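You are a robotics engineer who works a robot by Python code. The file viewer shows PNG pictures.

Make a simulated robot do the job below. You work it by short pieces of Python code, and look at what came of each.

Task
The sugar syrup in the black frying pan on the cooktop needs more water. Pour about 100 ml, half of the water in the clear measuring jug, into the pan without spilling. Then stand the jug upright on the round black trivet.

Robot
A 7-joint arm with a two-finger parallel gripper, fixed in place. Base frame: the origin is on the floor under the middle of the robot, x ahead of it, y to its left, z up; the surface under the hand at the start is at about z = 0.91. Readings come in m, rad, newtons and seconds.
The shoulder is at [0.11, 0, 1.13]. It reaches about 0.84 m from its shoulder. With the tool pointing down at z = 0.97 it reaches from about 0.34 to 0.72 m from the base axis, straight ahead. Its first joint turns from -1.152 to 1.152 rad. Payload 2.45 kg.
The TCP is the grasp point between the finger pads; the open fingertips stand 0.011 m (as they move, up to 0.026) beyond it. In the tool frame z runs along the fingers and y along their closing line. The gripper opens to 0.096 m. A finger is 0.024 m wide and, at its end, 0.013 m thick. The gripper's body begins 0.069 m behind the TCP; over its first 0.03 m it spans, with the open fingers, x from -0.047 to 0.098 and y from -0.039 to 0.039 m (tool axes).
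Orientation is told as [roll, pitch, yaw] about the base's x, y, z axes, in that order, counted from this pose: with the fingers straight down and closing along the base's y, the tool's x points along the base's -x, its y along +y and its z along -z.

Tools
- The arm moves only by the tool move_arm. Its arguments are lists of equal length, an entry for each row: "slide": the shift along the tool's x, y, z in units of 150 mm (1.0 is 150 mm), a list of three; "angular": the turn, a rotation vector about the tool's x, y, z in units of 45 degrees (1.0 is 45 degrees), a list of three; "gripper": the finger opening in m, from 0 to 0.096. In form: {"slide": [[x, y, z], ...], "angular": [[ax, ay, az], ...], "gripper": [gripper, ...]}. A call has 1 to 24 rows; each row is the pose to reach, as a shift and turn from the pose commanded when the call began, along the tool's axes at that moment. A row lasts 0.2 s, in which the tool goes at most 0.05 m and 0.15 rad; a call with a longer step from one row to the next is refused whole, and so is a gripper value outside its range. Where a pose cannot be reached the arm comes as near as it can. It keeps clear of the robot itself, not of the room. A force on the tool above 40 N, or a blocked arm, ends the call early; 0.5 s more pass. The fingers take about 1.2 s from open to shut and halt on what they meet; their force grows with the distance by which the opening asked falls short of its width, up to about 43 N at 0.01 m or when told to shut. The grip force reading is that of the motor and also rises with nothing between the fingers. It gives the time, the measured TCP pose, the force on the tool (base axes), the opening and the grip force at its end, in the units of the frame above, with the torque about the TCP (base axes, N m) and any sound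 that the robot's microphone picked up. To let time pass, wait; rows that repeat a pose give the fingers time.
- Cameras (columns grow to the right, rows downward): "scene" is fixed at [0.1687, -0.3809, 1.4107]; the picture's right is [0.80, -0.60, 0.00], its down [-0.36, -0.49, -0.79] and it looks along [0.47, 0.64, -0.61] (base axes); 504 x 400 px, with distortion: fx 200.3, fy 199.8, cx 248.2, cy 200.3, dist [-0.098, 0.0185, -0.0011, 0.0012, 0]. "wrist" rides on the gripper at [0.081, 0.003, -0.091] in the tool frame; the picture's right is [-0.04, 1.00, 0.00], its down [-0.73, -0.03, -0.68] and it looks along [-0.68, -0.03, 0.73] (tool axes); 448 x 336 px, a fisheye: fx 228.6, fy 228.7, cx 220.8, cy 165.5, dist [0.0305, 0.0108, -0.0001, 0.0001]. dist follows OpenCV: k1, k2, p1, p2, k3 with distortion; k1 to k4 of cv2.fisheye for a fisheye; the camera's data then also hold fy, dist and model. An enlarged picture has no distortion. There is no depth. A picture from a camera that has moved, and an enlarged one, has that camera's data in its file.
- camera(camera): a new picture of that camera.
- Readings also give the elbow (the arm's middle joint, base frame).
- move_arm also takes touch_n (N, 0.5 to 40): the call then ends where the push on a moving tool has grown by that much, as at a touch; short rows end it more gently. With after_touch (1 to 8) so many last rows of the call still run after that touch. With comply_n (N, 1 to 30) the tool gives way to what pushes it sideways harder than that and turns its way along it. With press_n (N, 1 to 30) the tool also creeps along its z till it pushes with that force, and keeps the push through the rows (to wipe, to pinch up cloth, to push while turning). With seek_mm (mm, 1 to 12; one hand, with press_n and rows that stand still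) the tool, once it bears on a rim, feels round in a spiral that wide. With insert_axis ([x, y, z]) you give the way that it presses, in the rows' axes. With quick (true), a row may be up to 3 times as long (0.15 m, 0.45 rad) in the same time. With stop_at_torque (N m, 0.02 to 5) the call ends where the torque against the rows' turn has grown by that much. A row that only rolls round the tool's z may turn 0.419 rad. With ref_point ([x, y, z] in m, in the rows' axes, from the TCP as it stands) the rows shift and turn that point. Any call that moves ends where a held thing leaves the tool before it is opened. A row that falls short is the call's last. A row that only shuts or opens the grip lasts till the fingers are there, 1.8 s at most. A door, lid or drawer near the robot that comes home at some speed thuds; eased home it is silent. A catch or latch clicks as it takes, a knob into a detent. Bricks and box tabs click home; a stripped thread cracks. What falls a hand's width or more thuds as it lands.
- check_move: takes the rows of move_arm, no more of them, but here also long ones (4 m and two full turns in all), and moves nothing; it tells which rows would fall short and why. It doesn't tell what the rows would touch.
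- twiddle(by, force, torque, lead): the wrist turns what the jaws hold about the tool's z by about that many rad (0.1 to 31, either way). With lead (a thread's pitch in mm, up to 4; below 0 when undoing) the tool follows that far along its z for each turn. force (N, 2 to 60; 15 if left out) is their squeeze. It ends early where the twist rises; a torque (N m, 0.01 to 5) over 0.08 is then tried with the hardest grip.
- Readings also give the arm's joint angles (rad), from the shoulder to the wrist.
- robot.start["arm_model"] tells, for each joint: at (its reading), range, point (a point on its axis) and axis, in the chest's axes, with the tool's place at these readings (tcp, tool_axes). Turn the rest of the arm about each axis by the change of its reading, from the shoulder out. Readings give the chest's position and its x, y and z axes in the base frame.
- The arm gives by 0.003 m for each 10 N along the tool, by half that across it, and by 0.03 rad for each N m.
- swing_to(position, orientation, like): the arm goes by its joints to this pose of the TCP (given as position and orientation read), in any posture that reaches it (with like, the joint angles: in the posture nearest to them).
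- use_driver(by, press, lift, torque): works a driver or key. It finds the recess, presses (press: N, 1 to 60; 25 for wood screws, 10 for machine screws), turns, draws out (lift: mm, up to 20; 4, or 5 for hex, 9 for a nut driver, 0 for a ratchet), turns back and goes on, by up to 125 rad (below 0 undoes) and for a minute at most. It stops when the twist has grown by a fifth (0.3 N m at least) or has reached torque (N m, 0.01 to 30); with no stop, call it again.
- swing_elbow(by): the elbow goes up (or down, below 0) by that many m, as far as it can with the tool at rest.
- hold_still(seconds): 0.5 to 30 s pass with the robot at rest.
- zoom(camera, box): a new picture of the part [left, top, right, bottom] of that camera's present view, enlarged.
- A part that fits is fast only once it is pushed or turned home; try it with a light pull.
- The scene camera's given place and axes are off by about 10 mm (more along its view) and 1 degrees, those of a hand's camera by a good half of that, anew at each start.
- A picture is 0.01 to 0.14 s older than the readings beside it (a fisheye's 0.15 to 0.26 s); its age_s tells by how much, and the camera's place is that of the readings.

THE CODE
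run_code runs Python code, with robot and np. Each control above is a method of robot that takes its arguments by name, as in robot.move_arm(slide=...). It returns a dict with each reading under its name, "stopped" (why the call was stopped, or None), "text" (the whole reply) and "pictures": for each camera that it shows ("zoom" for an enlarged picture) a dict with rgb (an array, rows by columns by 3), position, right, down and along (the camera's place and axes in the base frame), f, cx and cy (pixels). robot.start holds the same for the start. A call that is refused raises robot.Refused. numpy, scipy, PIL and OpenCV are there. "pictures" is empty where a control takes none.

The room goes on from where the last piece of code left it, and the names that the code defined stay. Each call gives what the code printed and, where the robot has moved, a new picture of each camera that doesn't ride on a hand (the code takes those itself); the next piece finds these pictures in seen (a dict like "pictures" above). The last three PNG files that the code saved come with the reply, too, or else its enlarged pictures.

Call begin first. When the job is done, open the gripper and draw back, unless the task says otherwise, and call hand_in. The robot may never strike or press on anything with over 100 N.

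Request:
begin()

```text
The code runs in /workdir/runs/start0.
time: 0.0
position: [0.3139, 0.1962, 1.3571]
orientation: [0.0, -0.001, 0.0]
wrist_force: [-0.3, 0.4, 0.6]
torque: [-0.02, 0.02, -0.01]
gripper_width: 0.0962
grasp_force: 0.0
joint angles: [-0.714, -0.061, 0.049, 1.307, 0.003, 1.895, 0.764]
elbow: [0.1144, 0.0072, 1.4532]
chest position: [0.1099, 0.0003, 1.1294]
chest axes: [[1.0, -0.0002, 0.0], [0.0002, 1.0, 0.0], [0.0, 0.0, 1.0]]
at 0 s; pictures: scene
```

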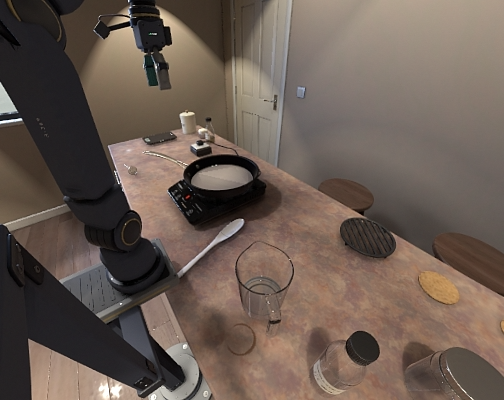

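```python
from PIL import Image
print(robot.start.keys())
print({k:v for k,v in robot.start.items() if k not in ('pictures','text')})
def save(p,name,scale=1):
    im=Image.fromarray(p['rgb'])
    if scale!=1: im=im.resize((int(im.width*scale),int(im.height*scale)),Image.LANCZOS)
    im.save(name)
def info(p): return {k:v for k,v in p.items() if k!='rgb'}
w=robot.camera(camera='wrist')['pictures']['wrist']; save(w,'w.png',2); print(info(w))
z=robot.zoom(camera='scene',box=[205,225,325,345])['pictures']['zoom']; save(z,'z1.png'); print(info(z),z['rgb'].shape)
z2=robot.zoom(camera='scene',box=[140,120,290,240])['pictures']['zoom']; save(z2,'z2.png'); print(info(z2))
```

```text
dict_keys(['stopped', 'text', 'time', 'position', 'orientation', 'wrist_force', 'torque', 'gripper_width', 'grasp_force', 'joint angles', 'elbow', 'chest position', 'chest axes', 'pictures', 'arm_model'])
{'stopped': None, 'time': 0.0, 'position': [0.3139, 0.1962, 1.3571], 'orientation': [0.0, -0.001, 0.0], 'wrist_force': [-0.3, 0.4, 0.6], 'torque': [-0.02, 0.02, -0.01], 'gripper_width': 0.0962, 'grasp_force': 0.0, 'joint angles': [-0.714, -0.061, 0.049, 1.307, 0.003, 1.895, 0.764], 'elbow': [0.1144, 0.0072, 1.4532], 'chest position': [0.1099, 0.0003, 1.1294], 'chest axes': [[1.0, -0.0002, 0.0], [0.0002, 1.0, 0.0], [0.0, 0.0, 1.0]], 'arm_model': {'at': [-0.71419, -0.06039, 0.04939, 1.30725, 0.00314, 1.89473, 0.76463], 'range': [[-1.11701, 1.11701], [-1.46608, 2.05949], [-2.56563, 2.56563], [0.03491, 2.56563], [-2.86234, 2.86234], [-2.00713, 2.00713], [-3.00197, 3.00197]], 'point': [[0.0, 0.0, -0.116], [0.0, 0.0, 0.0], [-0.0044, -0.0038, 0.0965], [0.0053, 0.0064, 0.3235], [0.0641, 0.0629, 0.3801], [0.2025, 0.1957, 0.4445], [0.2025, 0.1957, 0.3795]], 'axis': [[0.0, 0.0, -1.0], [-0.655, 0.7557, 0.0],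 [-0.0456, -0.0395, 0.9982], [-0.6914, 0.7225, -0.003], [0.6843, 0.6562, 0.3181], [-0.6921, 0.7218, 0.0], [-0.0001, -0.0001, -1.0]], 'slides': [False, False, False, False, False, False, False], 'tcp': [0.2025, 0.1956, 0.2279], 'tool_axes': [[-1.0, 0.0003, 0.0001], [0.0003, 1.0, -0.0001], [-0.0001, -0.0001, -1.0]]}}
{'position': array([0.2315, 0.1982, 1.4495]), 'right': array([4.130e-02, 9.992e-01, 4.000e-04]), 'down': array([ 0.7344, -0.0306,  0.678 ]), 'along': array([ 0.6774, -0.0277, -0.7351]), 'f': 228.6, 'cx': 220.8, 'cy': 165.5, 'fy': 228.7, 'dist': array([ 0.0305,  0.0108, -0.0001,  0.0001]), 'model': 'fisheye', 'age_s': 0.204}
{'position': array([ 0.1687, -0.3809,  1.4107]), 'right': array([ 0.8026, -0.5966,  0.    ]), 'down': array([-0.364 , -0.4897, -0.7922]), 'along': array([ 0.4726,  0.6358, -0.6102]), 'f': 606.6, 'cx': 197.5, 'cy': -75.1, 'age_s': 0.087} (396, 504, 3)
{'position': array([ 0.1687, -0.3809,  1.4107]), 'right': array([ 0.8026, -0.5966,  0.    ]), 'down': array([-0.364 , -0.4897, -0.7922]), 'along': array([ 0.4726,  0.6358, -0.6102]), 'f': 631.3, 'cx': 363.5, 'cy': 265.2, 'age_s': 0.087}
at 0 s; pictures: w.png, z1.png, z2.png
```

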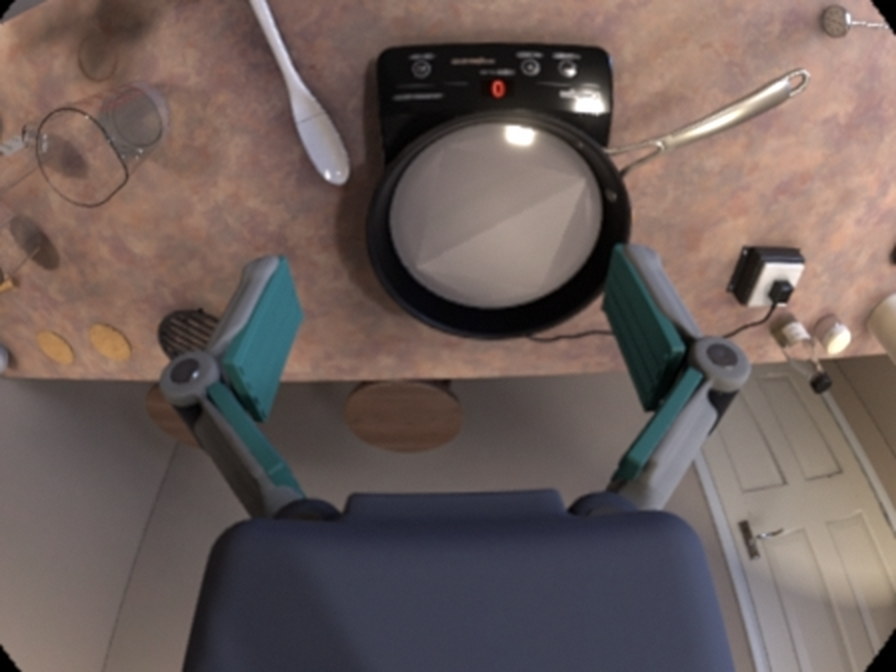

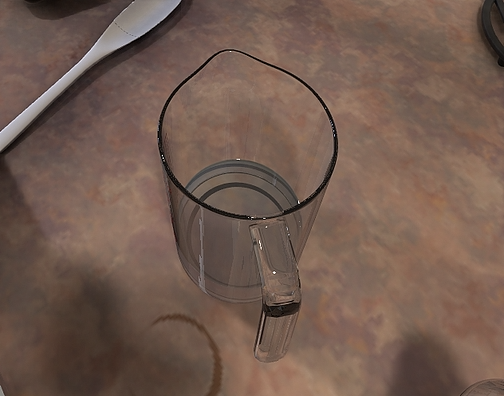

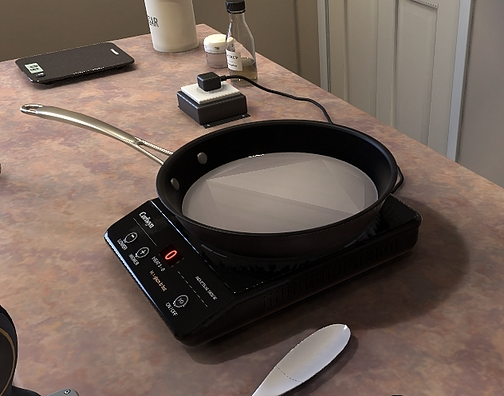

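```python
import cv2, time
from scipy.spatial.transform import Rotation as Rot
R0=np.diag([-1.,1.,-1.])
def o2R(o): return Rot.from_euler('xyz',o).as_matrix()@R0
def R2o(R): return Rot.from_matrix(R@R0.T).as_euler('xyz')
def ray(p,u,v):
    fx=p['f']; fy=p.get('fy',fx)
    K=np.array([[fx,0,p['cx']],[0,fy,p['cy']],[0,0,1.]])
    pt=np.array([[[u,v]]],float)
    if 'dist' in p and p.get('model')=='fisheye':
        d=np.array(p['dist'],float); x=(u-p['cx'])/fx; y=(v-p['cy'])/fy
        td=np.hypot(x,y); t=td
        for i in range(30):
            t=td/(1+d[0]*t**2+d[1]*t**4+d[2]*t**6+d[3]*t**8)
        c=np.array([np.sin(t)*x/max(td,1e-9),np.sin(t)*y/max(td,1e-9),np.cos(t)])
    elif 'dist' in p:
        n=cv2.undistortPointsIter(pt,K,np.array(p['dist'],float),None,None,(3,100,1e-9))[0,0]; c=np.array([n[0],n[1],1])
    else:
        c=np.array([(u-p['cx'])/fx,(v-p['cy'])/fy,1])
    d=c[0]*np.array(p['right'])+c[1]*np.array(p['down'])+c[2]*np.array(p['along'])
    return np.array(p['position']),d/np.linalg.norm(d)
def proj(p,X):
    X=np.atleast_2d(X)-np.array(p['position'])
    c=np.stack([X@np.array(p['right']),X@np.array(p['down']),X@np.array(p['along'])],1)
    fx=p['f']; fy=p.get('fy',fx)
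    if p.get('model')=='fisheye':
        r=np.hypot(c[:,0],c[:,1]); t=np.arctan2(r,c[:,2]); d=p['dist']
        td=t*(1+d[0]*t**2+d[1]*t**4+d[2]*t**6+d[3]*t**8)
        x=c[:,0]/np.maximum(r,1e-9)*td; y=c[:,1]/np.maximum(r,1e-9)*td
    else:
        x=c[:,0]/c[:,2]; y=c[:,1]/c[:,2]
        if 'dist' in p:
            k1,k2,p1,p2,k3=p['dist']; r2=x*x+y*y; s=1+k1*r2+k2*r2**2+k3*r2**3
            x,y=x*s+2*p1*x*y+p2*(r2+2*x*x), y*s+p1*(r2+2*y*y)+2*p2*x*y
    return np.stack([fx*x+p['cx'],fy*y+p['cy']],1)
def onz(p,u,v,z):
    o,d=ray(p,u,v); return o+d*(z-o[2])/d[2]
def tri(*rays):
    A=np.zeros((3,3));b=np.zeros(3)
    for o,d in rays:
        M=np.eye(3)-np.outer(d,d);A+=M;b+=M@o
    X=np.linalg.solve(A,b)
    return X,[float(np.linalg.norm(np.cross(X-o,d))) for o,d in rays]
np.set_printoptions(precision=4,suppress=True)
S0=robot.start['pictures']['scene']; print(info(S0))
W0=w; Z1=z; Z2=z2
print('spout',tri(ray(Z1,226,50),ray(W0,91/2,207/2)))
print('handle root',tri(ray(Z1,268,222),ray(W0,35/2,135/2)))
print('jug base',onz(Z1,240,250,0.91))
print('trivet',onz(S0,367,237,0.92),onz(W0,194/2,336/2,0.92))
print('display',tri(ray(Z2,171,255),ray(W0,498/2,89/2)))
print('spoon tip',tri(ray(Z2,343,327),ray(W0,341/2,183/2)))
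print('pan handle tip',tri(ray(Z2,22,108),ray(W0,808/2,75/2)))
print('plug',tri(ray(Z2,208,78),ray(W0,783/2,291/2)))
```

```text
{'position': array([ 0.1687, -0.3809,  1.4107]), 'right': array([ 0.8026, -0.5966,  0.    ]), 'down': array([-0.364 , -0.4897, -0.7922]), 'along': array([ 0.4726,  0.6358, -0.6102]), 'f': 200.3, 'cx': 248.2, 'cy': 200.3, 'fy': 199.8, 'dist': array([-0.098 ,  0.0185, -0.0011,  0.0012,  0.    ]), 'model': 'radial', 'age_s': 0.087}
spout (array([ 0.3657, -0.1648,  1.0845]), [0.011782739823190115, 0.011782739823190167])
handle root (array([ 0.3031, -0.2594,  1.0407]), [0.008744299263212192, 0.008744299263212199])
jug base [ 0.3302 -0.2205  0.91  ]
trivet [ 0.7464 -0.2679  0.92  ] [ 0.7133 -0.2548  0.92  ]
display (array([0.3464, 0.2533, 0.9516]), [0.001869877172812004, 0.0018698771728121251])
spoon tip (array([0.466 , 0.0598, 0.9113]), [0.0009540290051927939, 0.0009540290051928004])
pan handle tip (array([0.2778, 0.547 , 1.0561]), [0.0017624170245362908, 0.0017624170245363494])
plug (array([0.6252, 0.7347, 0.9576]), [0.0041062709856853, 0.004106270985685527])
at 0 s; pictures: none, as the robot has not moved
```

```python
class St: pass
st=St(); st.p=np.array(robot.start['position']); st.R=o2R([0,0,0]); st.g=0.096; st.last=robot.start
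def rows_for(poses):
    sl=[];an=[]
    for p,R in poses:
        sl.append(list(map(float,st.R.T@(np.array(p)-st.p)/0.15)))
        an.append(list(map(float,Rot.from_matrix(st.R.T@R).as_rotvec()/(np.pi/4))))
    return sl,an
def interp(p0,R0_,p1,R1,step=0.03,astep=0.1,n=None,ease=True):
    rv=Rot.from_matrix(R0_.T@R1).as_rotvec()
    if n is None:
        n=int(np.ceil(max(np.linalg.norm(p1-p0)/step,np.linalg.norm(rv)/astep,1e-6)*(1.5 if ease else 1)))
    n=max(n,1)
    out=[]
    for i in range(1,n+1):
        s=i/n
        if ease: s=3*s*s-2*s**3
        out.append((p0+(p1-p0)*s,R0_@Rot.from_rotvec(rv*s).as_matrix()))
    return out
def brief(r):
    print('t',r['time'],'pos',r['position'],'ori',r['orientation'],'F',r['wrist_force'],'T',r['torque'],'w',r['gripper_width'],'gf',r['grasp_force'],'q',r['joint angles'],'elb',r['elbow'],'STOP:' ,r['stopped'])
def run(poses,g=None,quiet=False,**kw):
    if g is not None: st.g=g
    for i in range(0,len(poses),24):
        ch=poses[i:i+24]
        sl,an=rows_for(ch)
        r=robot.move_arm(slide=sl,angular=an,gripper=[float(st.g)]*len(ch),**kw)
        st.last=r
        if r['stopped']:
            st.p=np.array(r['position']); st.R=o2R(r['orientation']); print(r['text']); return r
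        st.p,st.R=np.array(ch[-1][0]),ch[-1][1]
    if not quiet: brief(r)
    e=np.linalg.norm(np.array(r['position'])-st.p)
    if e>0.004: print('POS ERR',e, r['text'])
    return r
def go(p,R=None,step=0.03,astep=0.1,n=None,ease=True,**kw):
    R=st.R if R is None else R
    return run(interp(st.p,st.R,np.array(p,float),R,step,astep,n,ease),**kw)
def chk(poses):
    sl,an=rows_for(poses)
    r=robot.check_move(slide=sl,angular=an,gripper=[float(st.g)]*len(poses)); return r
def wcam(name=None,scale=2):
    p=robot.camera(camera='wrist')['pictures']['wrist']
    if name: save(p,name,scale)
    return p
def zoom(cam,box,name=None,scale=1):
    p=robot.zoom(camera=cam,box=[int(b) for b in box])['pictures']['zoom']
    if name: save(p,name,scale)
    return p
r=chk([(np.array([0.36,-0.19,1.27]),o2R([0,0.35,0]))]); print(r)
```

```text
{'stopped': None, 'text': 'every row is in reach', 'every row is in reach': '', 'pictures': {}}
at 0 s; pictures: scene
```

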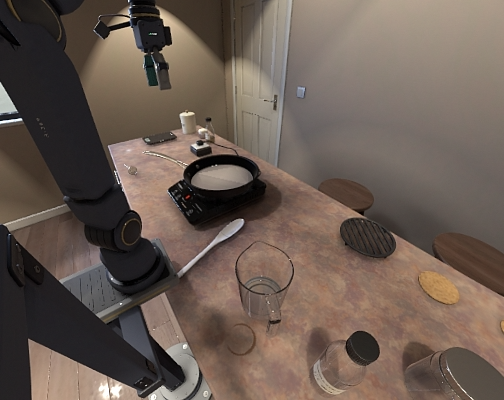

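```python
r=go([0.37,-0.15,1.25],o2R([0,0.3,0]),step=0.045)
robot.hold_still(seconds=0.5)
W1=wcam('w.png'); print(info(W1))
```

```text
t 3.1 pos [0.3689, -0.1507, 1.2501] ori [-0.001, 0.297, -0.002] F [0.7, 0.3, 0.8] T [0.01, 0.03, -0.02] w 0.0962 gf 0.0 q [-0.171, 0.11, -0.677, 1.548, -0.077, 1.768, -0.515] elb [0.1682, -0.0076, 1.4496] STOP: None
{'position': array([ 0.3164, -0.1478,  1.3595]), 'right': array([ 0.0395,  0.9991, -0.0124]), 'down': array([ 0.9   , -0.0303,  0.435 ]), 'along': array([ 0.4342, -0.0284, -0.9004]), 'f': 228.6, 'cx': 220.8, 'cy': 165.5, 'fy': 228.7, 'dist': array([ 0.0305,  0.0108, -0.0001,  0.0001]), 'model': 'fisheye', 'age_s': 0.206}
at 4 s; pictures: scene, w.png
```

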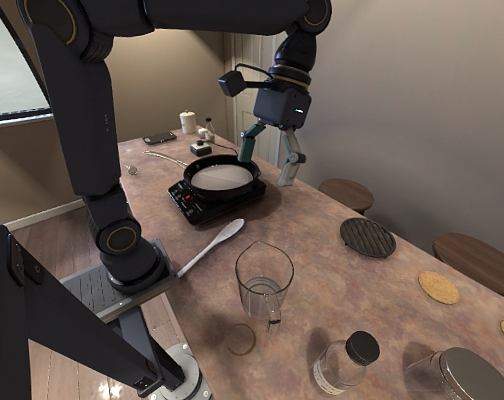

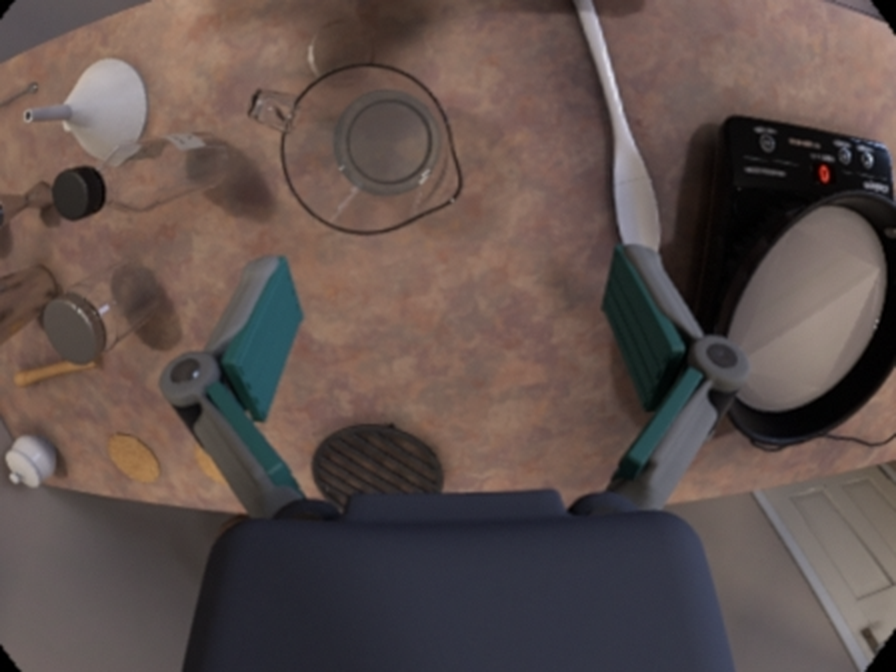

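```python
ZW1=zoom('wrist',[115,15,245,125],'z1.png',2); print(info(ZW1),ZW1['rgb'].shape)
ZS1=zoom('scene',[222,235,310,340],'z2.png',2); print(info(ZS1),ZS1['rgb'].shape)
```

```text
{'position': array([ 0.3164, -0.1478,  1.3595]), 'right': array([ 0.0395,  0.9991, -0.0124]), 'down': array([ 0.9   , -0.0303,  0.435 ]), 'along': array([ 0.4342, -0.0284, -0.9004]), 'f': 640.8, 'cx': 369.3, 'cy': 543.8, 'age_s': 0.206} (448, 448, 3)
{'position': array([ 0.1688, -0.3809,  1.4107]), 'right': array([ 0.8027, -0.5964,  0.    ]), 'down': array([-0.3639, -0.4898, -0.7922]), 'along': array([ 0.4725,  0.6359, -0.6102]), 'f': 695.8, 'cx': 186.7, 'cy': -121.3, 'age_s': 0.089} (396, 504, 3)
at 4 s; pictures: z1.png, z2.png
```

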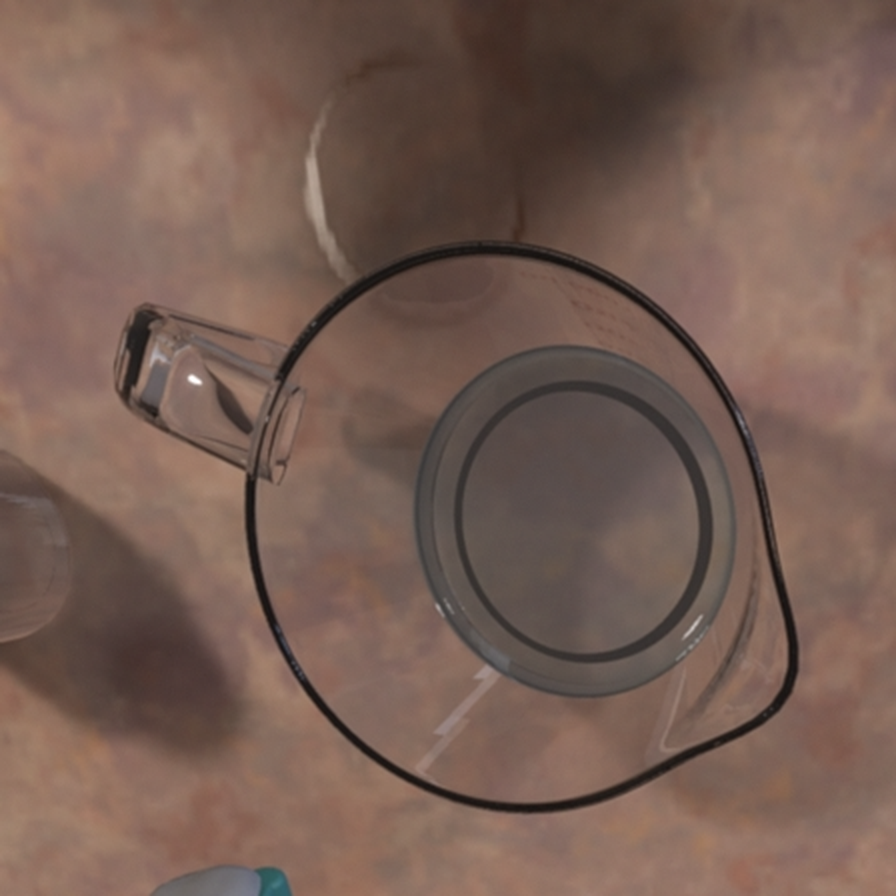

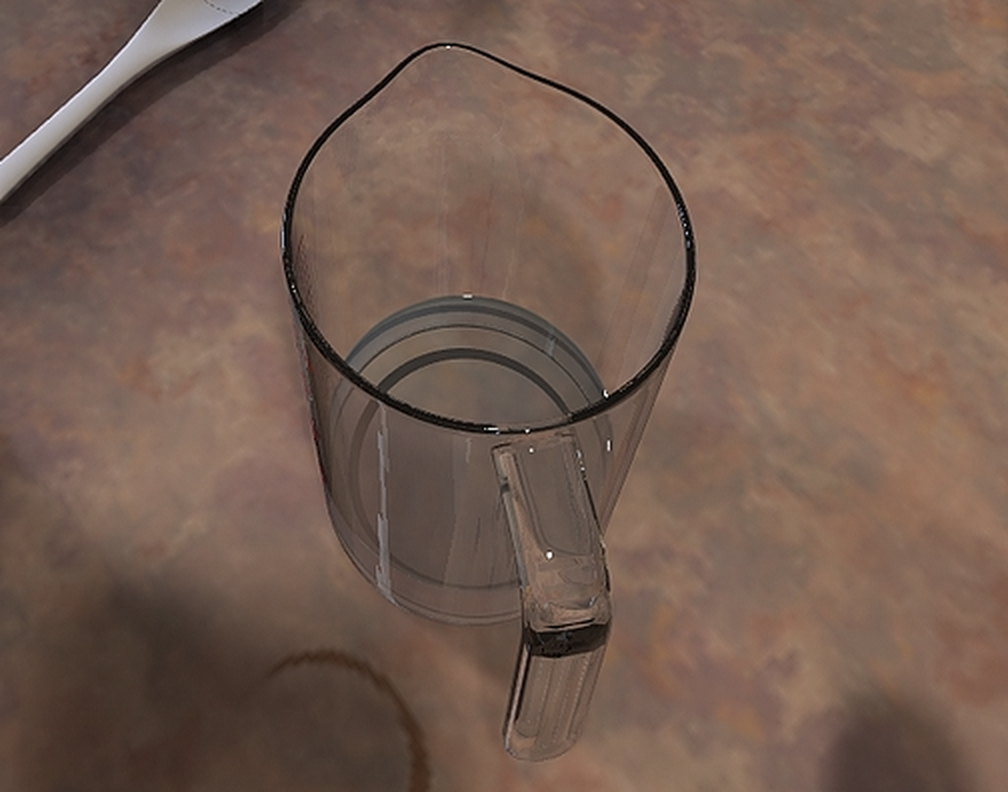

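```python
from scipy.optimize import least_squares
rimW=np.array([(490,246),(400,264),(330,310),(270,400),(252,500),(262,590),(300,675),(370,755),(450,796),(530,807),(600,798),(580,264),(660,312),(720,385)])/2
rimS=np.array([(287,240),(295,180),(325,133),(293,295),(330,355),(400,408),(500,430),(600,406),(660,352),(690,270),(683,205),(650,150),(605,110)])/2
for zz in [1.04,1.05,1.06,1.07,1.08]:
    out=[]
    for p,pts in((ZW1,rimW),(ZS1,rimS)):
        P=np.array([onz(p,u,v,zz) for u,v in pts])
        s=least_squares(lambda c:np.hypot(P[:,0]-c[0],P[:,1]-c[1])-c[2],[0.33,-0.2,0.05])
        out.append((s.x,np.abs(s.fun).max().round(4)))
    print(zz,out)
print('spout',tri(ray(ZW1,785/2,695/2),ray(ZS1,445/2,45/2)))
AM=robot.start['arm_model']; CH=np.array([0.11,0,1.13])
q0=np.array(AM['at']); PT=np.array(AM['point']); AX=np.array(AM['axis']); AX/=np.linalg.norm(AX,axis=1)[:,None]
QR=np.array(AM['range'])
def fk(q,full=False):
    R=np.eye(3);t=np.zeros(3);pts=[]
    for i in range(7):
        pts.append(R@PT[i]+t+CH)
        Ri=Rot.from_rotvec(AX[i]*(q[i]-q0[i])).as_matrix()
        t=t+R@(PT[i]-Ri@PT[i]); R=R@Ri
    p=R@np.array(AM['tcp'])+t+CH; Rt=R@np.array(AM['tool_axes']).T
    return (p,Rt,np.array(pts)) if full else (p,Rt)
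p,R,pts=fk(st.last['joint angles'],True); print(p,R2o(R),pts)
print(fk(np.zeros(7),True))
def ik(p,R,qi,w=0.02):
    qi=np.clip(np.array(qi,float),QR[:,0]+0.031,QR[:,1]-0.031)
    def f(q):
        pp,RR=fk(q)
        return np.r_[(pp-p)*10,Rot.from_matrix(RR@R.T).as_rotvec()*2,w*(q-qi)]
    s=least_squares(f,qi,bounds=(QR[:,0]+0.03,QR[:,1]-0.03))
    return s.x,np.linalg.norm(s.fun[:3])/10,np.linalg.norm(s.fun[3:6])/2
```

```text
1.04 [(array([ 0.3316, -0.2051,  0.0595]), np.float64(0.0006)), (array([ 0.3435, -0.2031,  0.0612]), np.float64(0.0008))]
1.05 [(array([ 0.3311, -0.2033,  0.0576]), np.float64(0.0006)), (array([ 0.3388, -0.2079,  0.0595]), np.float64(0.0008))]
1.06 [(array([ 0.3306, -0.2015,  0.0558]), np.float64(0.0005)), (array([ 0.3341, -0.2127,  0.0579]), np.float64(0.0008))]
1.07 [(array([ 0.3301, -0.1997,  0.0539]), np.float64(0.0005)), (array([ 0.3294, -0.2175,  0.0562]), np.float64(0.0008))]
1.08 [(array([ 0.3297, -0.1979,  0.052 ]), np.float64(0.0005)), (array([ 0.3247, -0.2223,  0.0546]), np.float64(0.0007))]
spout (array([ 0.3679, -0.1452,  1.0521]), [0.004621035693666735, 0.004621035693666607])
[ 0.3675 -0.151   1.2499] [-0.0007  0.298  -0.0025] [[ 0.11    0.      1.014 ]
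 [ 0.11    0.      1.13  ]
 [ 0.1205  0.0018  1.2261]
 [ 0.169  -0.0074  1.4481]
 [ 0.2546 -0.0528  1.4697]
 [ 0.4311 -0.1509  1.457 ]
 [ 0.412  -0.1509  1.3948]]
(array([ 0.11  , -0.    ,  1.9667]), array([[ 1.    , -0.    ,  0.0001],
       [ 0.    ,  1.    ,  0.    ],
       [-0.0001, -0.    ,  1.    ]]), array([[ 0.11  ,  0.    ,  1.014 ],
       [ 0.11  ,  0.    ,  1.13  ],
       [ 0.11  ,  0.    ,  1.2267],
       [ 0.1377, -0.    ,  1.4524],
       [ 0.11  , -0.    ,  1.5477],
       [ 0.11  ,  0.0001,  1.7501],
       [ 0.11  ,  0.0001,  1.8151]]))
at 4 s; pictures: none, as the robot has not moved
```

```python
UP=np.array([0,0,1.])
def dvec(az): return np.array([np.cos(np.radians(az)),np.sin(np.radians(az)),0])
def frame(az,a,camup=False):
    d=dvec(az); a=np.radians(a)
    z=np.cos(a)*d-np.sin(a)*UP; x=-(np.sin(a)*d+np.cos(a)*UP)
    if camup: x=-x
    return np.stack([x,np.cross(z,x),z],1)
JC=np.array([0.331,-0.204,0.91])
qn=np.array(st.last['joint angles'])
for az,a in [(155,45),(165,45),(175,45),(185,45),(200,45),(165,55),(180,55)]:
    p=JC-0.13*dvec(az)+UP*0.10
    for q7 in (2.5,):
        q,e1,e2=ik(p,frame(az,a),[0.4,0.7,0,1.3,0,1.8,q7]); print(az,a,p,q,round(e1,4),round(e2,4))
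# grasp candidates
for a in (45,60,75,90):
    p=JC-0.095*dvec(65)+UP*0.105
    q,e1,e2=ik(p,frame(65,a),[0.7,0.4,0,1.7,0,1.2,-1.9]); print('grasp',a,p,q,round(e1,4),round(e2,4),fk(q,True)[2][[3,5]])
print('bottle cap',tri(ray(S0,363,346),ray(W1,72/2,193/2)))
print('jar lid',tri(ray(S0,472,376),ray(W1,72/2,328/2)))
print('bottle base',onz(W1,205/2,160/2,0.91))
```

```text
155 45 [ 0.4488 -0.2589  1.01  ] [ 0.5109  1.0694 -0.1953  0.9413  0.003   1.91    2.9024] 0.0 0.0001
165 45 [ 0.4566 -0.2376  1.01  ] [ 0.4255  1.0287 -0.1825  1.0235 -0.0716  1.851   2.8281] 0.0 0.0001
175 45 [ 0.4605 -0.2153  1.01  ] [ 0.3431  0.9757 -0.163   1.1294 -0.1474  1.777   2.767 ] 0.0 0.0
185 45 [ 0.4605 -0.1927  1.01  ] [ 0.2665  0.9139 -0.135   1.2521 -0.2255  1.6939  2.7211] 0.0 0.0
200 45 [ 0.4532 -0.1595  1.01  ] [ 0.1676  0.8103 -0.0766  1.4568 -0.3485  1.5626  2.6813] 0.0 0.0001
165 55 [ 0.4566 -0.2376  1.01  ] [ 0.4274  0.8933 -0.1774  1.208  -0.0431  1.6329  2.8326] 0.0 0.0
180 55 [ 0.461 -0.204  1.01 ] [ 0.3257  0.8228 -0.1332  1.3417 -0.1518  1.5412  2.7451] 0.0 0.0
grasp 45 [ 0.2909 -0.2901  1.015 ] [ 1.087   0.6857 -0.3011  1.7249  0.6103  1.5001 -2.8085] 0.0 0.0002 [[ 0.2072 -0.2027  1.3628]
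 [ 0.2261 -0.4289  1.1682]]
grasp 60 [ 0.2909 -0.2901  1.015 ] [ 1.087   0.5243 -0.1911  1.8524  0.4665  1.2243 -2.6688] 0.0 0.0002 [[ 0.1914 -0.1662  1.3955]
 [ 0.245  -0.3882  1.2026]]
grasp 75 [ 0.2909 -0.2901  1.015 ] [ 1.087   0.3887 -0.0625  1.9807  0.2702  0.9639 -2.4575] 0.0 0.0001 [[ 0.1772 -0.1316  1.4179]
 [ 0.2671 -0.3409  1.2242]]
grasp 90 [ 0.2909 -0.2901  1.015 ] [ 0.9378  0.2918 -0.0868  2.1027  0.0366  0.7485 -2.1824] 0.0 0.0001 [[ 0.1786 -0.0975  1.4308]
 [ 0.2908 -0.2901  1.2316]]
bottle cap (array([ 0.3311, -0.4088,  1.1049]), [0.005903750098156255, 0.005903750098156124])
jar lid (array([ 0.4694, -0.5469,  1.0235]), [0.007580994138684471, 0.007580994138684351])
bottle base [ 0.3276 -0.4002  0.91  ]
at 4 s; pictures: none, as the robot has not moved
```

```python
r=go([0.47,-0.19,1.25],o2R([0,0.1,-1.6]),step=0.045,astep=0.14)
r=go([0.47,-0.21,1.22],frame(180,70),step=0.045,astep=0.14)
robot.hold_still(seconds=0.5)
W2=wcam('w.png'); print(info(W2))
```

```text
t 7.5 pos [0.4699, -0.1892, 1.2498] ori [-0.004, 0.099, -1.598] F [-0.6, 0.1, 0.3] T [-0.02, -0.04, 0.03] w 0.0962 gf 0.2 q [-0.108, 0.417, -0.969, 1.25, 0.41, 1.71, 0.812] elb [0.2581, -0.0079, 1.4194] STOP: None
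t 11.4 pos [0.4685, -0.2114, 1.2206] ori [0.001, -0.347, 3.14] F [-0.1, 0.3, -0.6] T [0.01, 0.0, -0.02] w 0.0962 gf 0.0 q [-0.126, 0.792, -1.3, 1.058, 0.48, 1.958, 2.164] elb [0.3454, 0.004, 1.3484] STOP: None
{'position': array([ 0.575 , -0.2147,  1.278 ]), 'right': array([-0.0369, -0.9992,  0.0134]), 'down': array([-0.4574,  0.0288,  0.8888]), 'along': array([-0.8885,  0.0266, -0.4581]), 'f': 228.6, 'cx': 220.8, 'cy': 165.5, 'fy': 228.7, 'dist': array([ 0.0305,  0.0108, -0.0001,  0.0001]), 'model': 'fisheye', 'age_s': 0.213}
at 12 s; pictures: scene, w.png
```

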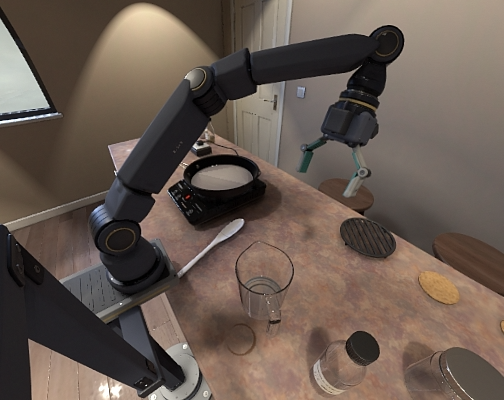

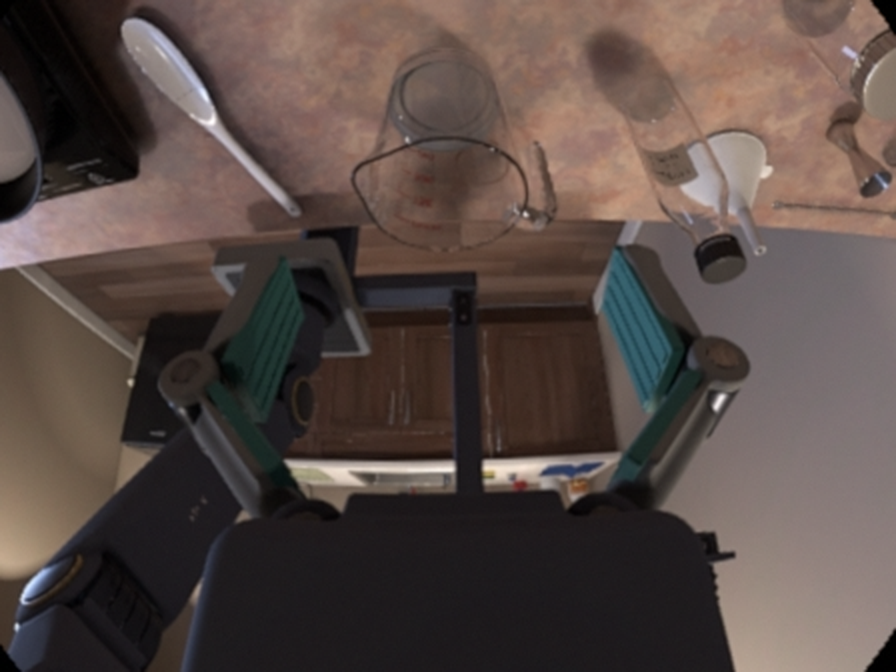

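```python
ZW2=zoom('wrist',[160,10,290,140])
tgt=(np.array([0.462,-0.245,1.02]),frame(162,47))
print(chk(interp(st.p,st.R,*tgt))['text'])
r=go(*tgt,step=0.03)
robot.hold_still(seconds=0.5)
W3=wcam('w.png'); print(info(W3))
ZW3=zoom('wrist',[130,70,330,270],'z1.png',2); print(info(ZW3))
```

```text
every row is in reach
t 14.5 pos [0.4603, -0.2452, 1.0229] ori [0.004, -0.753, 2.829] F [-1.0, 0.8, 0.0] T [0.02, -0.03, -0.02] w 0.0962 gf 0.1 q [0.113, 1.255, -1.115, 0.981, 0.571, 1.984, 2.421] elb [0.4162, -0.0609, 1.2182] STOP: None
{'position': array([ 0.5741, -0.2859,  1.0328]), 'right': array([-0.3341, -0.9422,  0.0286]), 'down': array([-0.0581,  0.0508,  0.997 ]), 'along': array([-0.9407,  0.3314, -0.0717]), 'f': 228.6, 'cx': 220.8, 'cy': 165.5, 'fy': 228.7, 'dist': array([ 0.0305,  0.0108, -0.0001,  0.0001]), 'model': 'fisheye', 'age_s': 0.206}
{'position': array([ 0.5741, -0.2859,  1.0328]), 'right': array([-0.3341, -0.9422,  0.0286]), 'down': array([-0.0581,  0.0508,  0.997 ]), 'along': array([-0.9407,  0.3314, -0.0717]), 'f': 446.7, 'cx': 200.6, 'cy': 212.4, 'age_s': 0.206}
at 15 s; pictures: scene, w.png, z1.png
```

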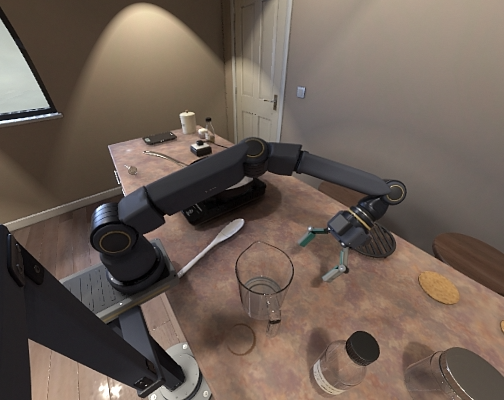

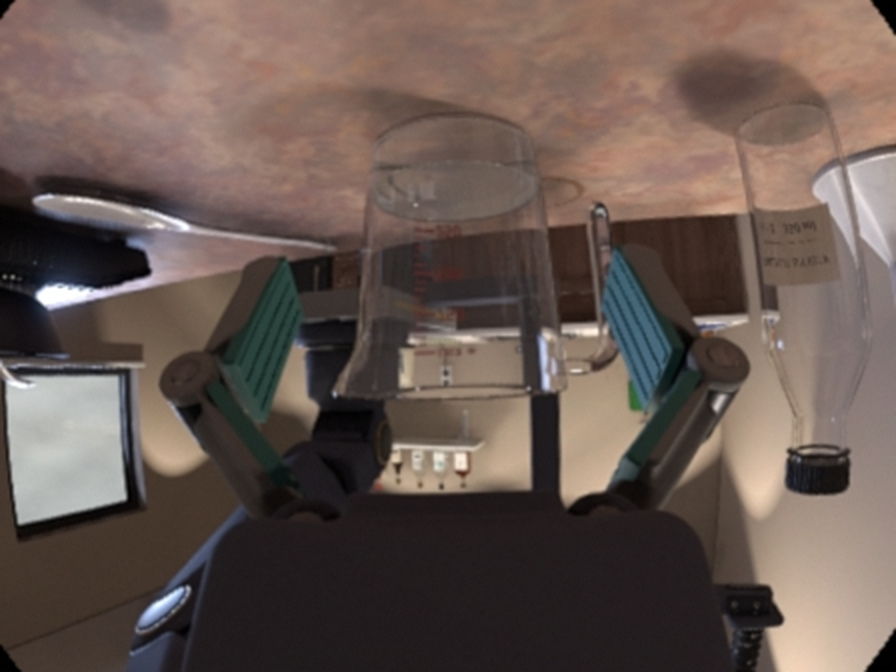

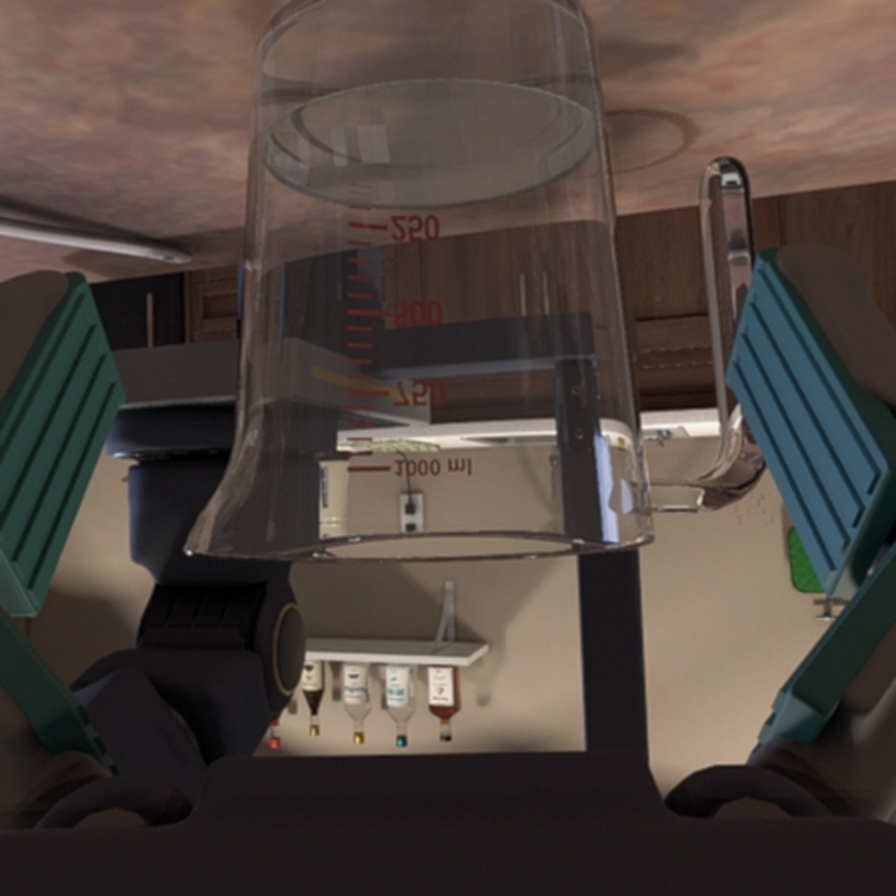

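```python
def savef(p,name,scale=2):
    Image.fromarray(p['rgb']).resize((int(p['rgb'].shape[1]*scale),int(p['rgb'].shape[0]*scale)),Image.LANCZOS).save(name)
ZW3b=zoom('wrist',[160,45,300,205],'z1.png',2); print(info(ZW3b))
r=go([0.445,-0.285,1.02],frame(158,48),step=0.03)
robot.hold_still(seconds=0.5)
W4=wcam('w.png')
ZW4=zoom('wrist',[125,45,295,215],'z2.png',2); print(info(ZW4))
```

```text
{'position': array([ 0.5741, -0.2859,  1.0328]), 'right': array([-0.3341, -0.9422,  0.0286]), 'down': array([-0.0581,  0.0508,  0.997 ]), 'along': array([-0.9407,  0.3314, -0.0717]), 'f': 573.9, 'cx': 196.2, 'cy': 343.8, 'age_s': 0.206}
t 16.0 pos [0.4448, -0.2863, 1.0225] ori [-0.002, -0.734, 2.765] F [-0.4, -0.3, -0.2] T [-0.03, 0.01, 0.02] w 0.0962 gf 0.0 q [0.239, 1.267, -1.11, 0.908, 0.583, 1.998, 2.419] elb [0.4061, -0.0968, 1.2129] STOP: None
{'position': array([ 0.5546, -0.3349,  1.0359]), 'right': array([-0.398 , -0.917 ,  0.0252]), 'down': array([-0.0736,  0.0594,  0.9955]), 'along': array([-0.9144,  0.3944, -0.0912]), 'f': 524.6, 'cx': 254.9, 'cy': 323.2, 'age_s': 0.203}
at 16 s; pictures: scene, z1.png, w.png, z2.png
```

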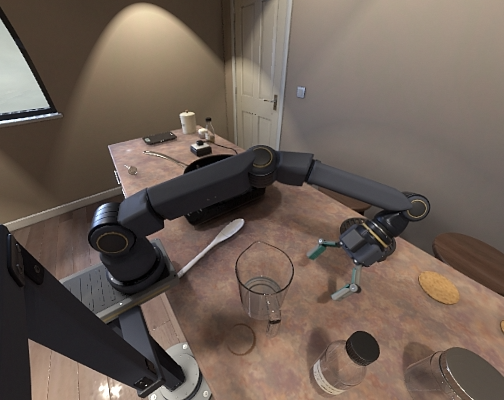

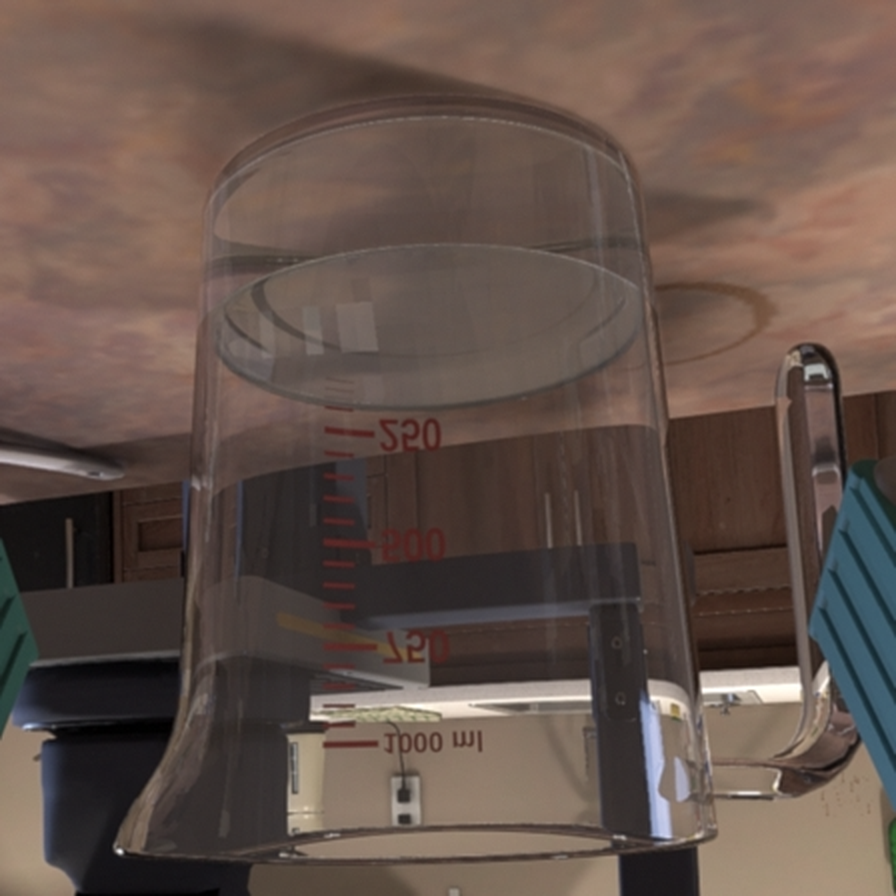

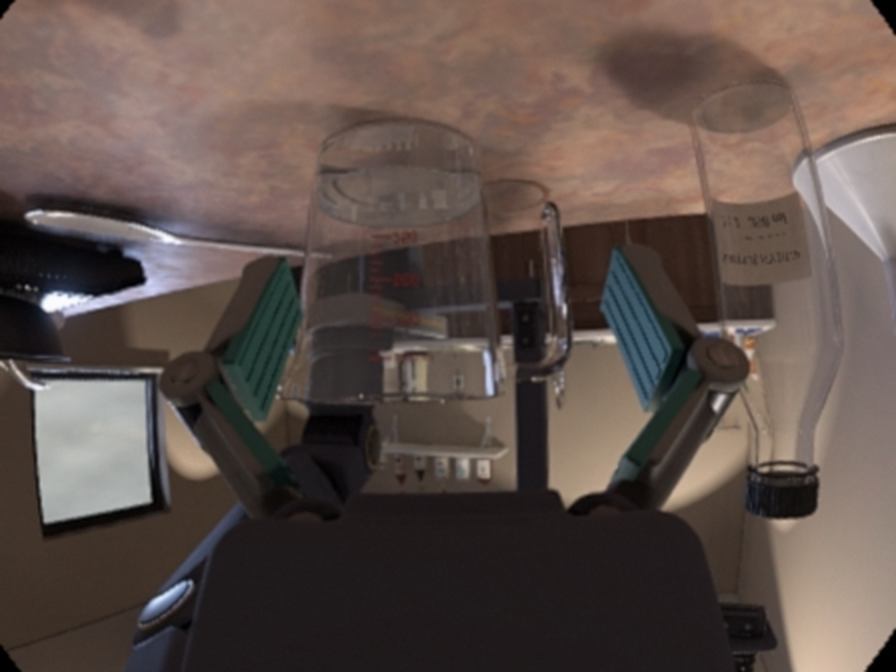

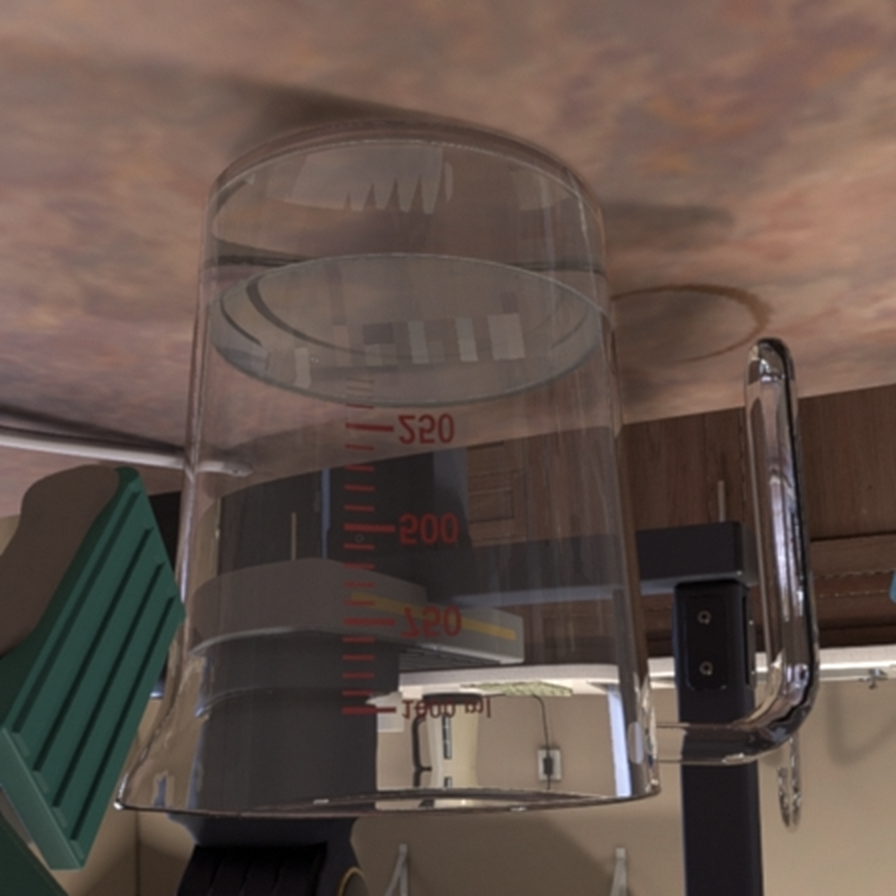

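```python
def tcp_of(p):
    # recover tool pose from the nominal camera pose
    Rc=np.stack([p['right'],p['down'],p['along']],1)
    Rt=Rc@RCT.T
    return np.array(p['position'])-Rt@PCT,Rt
Rs=o2R(robot.start['orientation'])
RCT=Rs.T@np.stack([W0['right'],W0['down'],W0['along']],1); PCT=Rs.T@(W0['position']-np.array(robot.start['position']))
print(RCT,PCT)
def corr(p,c):
    t,Rt=tcp_of(p); q=dict(p)
    Rc=Rt@Rot.from_rotvec(c[3:6]).as_matrix()@RCT
    q['position']=t+Rt@(PCT+c[:3]); q['right'],q['down'],q['along']=Rc.T
    return q
save(ZW2,'z1.png',2)
print('spout',tri(ray(ZW1,785/2,695/2),ray(ZW3b,117/2,851/2),ray(ZW4,116/2,805/2)))
t,Rt=tcp_of(W4)
for P in ([0.012,-0.048,0.011],[0.012,0.048,0.011],[-0.012,-0.048,0.011],[-0.012,0.048,0.011]):
    print(P,proj(W4,t+Rt@np.array(P))*2)
zf=zoom('wrist',[70,100,180,220],'z2.png',2); zf2=zoom('wrist',[280,100,390,220],'z3.png',2)
```

```text
[[-0.0413 -0.7351 -0.6767]
 [ 0.9992 -0.0306 -0.0277]
 [-0.0004 -0.6773  0.7358]] [ 0.0823  0.002  -0.0925]
spout (array([ 0.3618, -0.1458,  1.0486]), [0.004138009240604832, 0.001741345085723822, 0.0024152269833318855])
[0.012, -0.048, 0.011] [[277.1176 272.0289]]
[0.012, 0.048, 0.011] [[614.6817 260.6986]]
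[-0.012, -0.048, 0.011] [[296.9911 333.3965]]
[-0.012, 0.048, 0.011] [[599.8493 324.0641]]
at 16 s; pictures: z1.png, z2.png, z3.png
```

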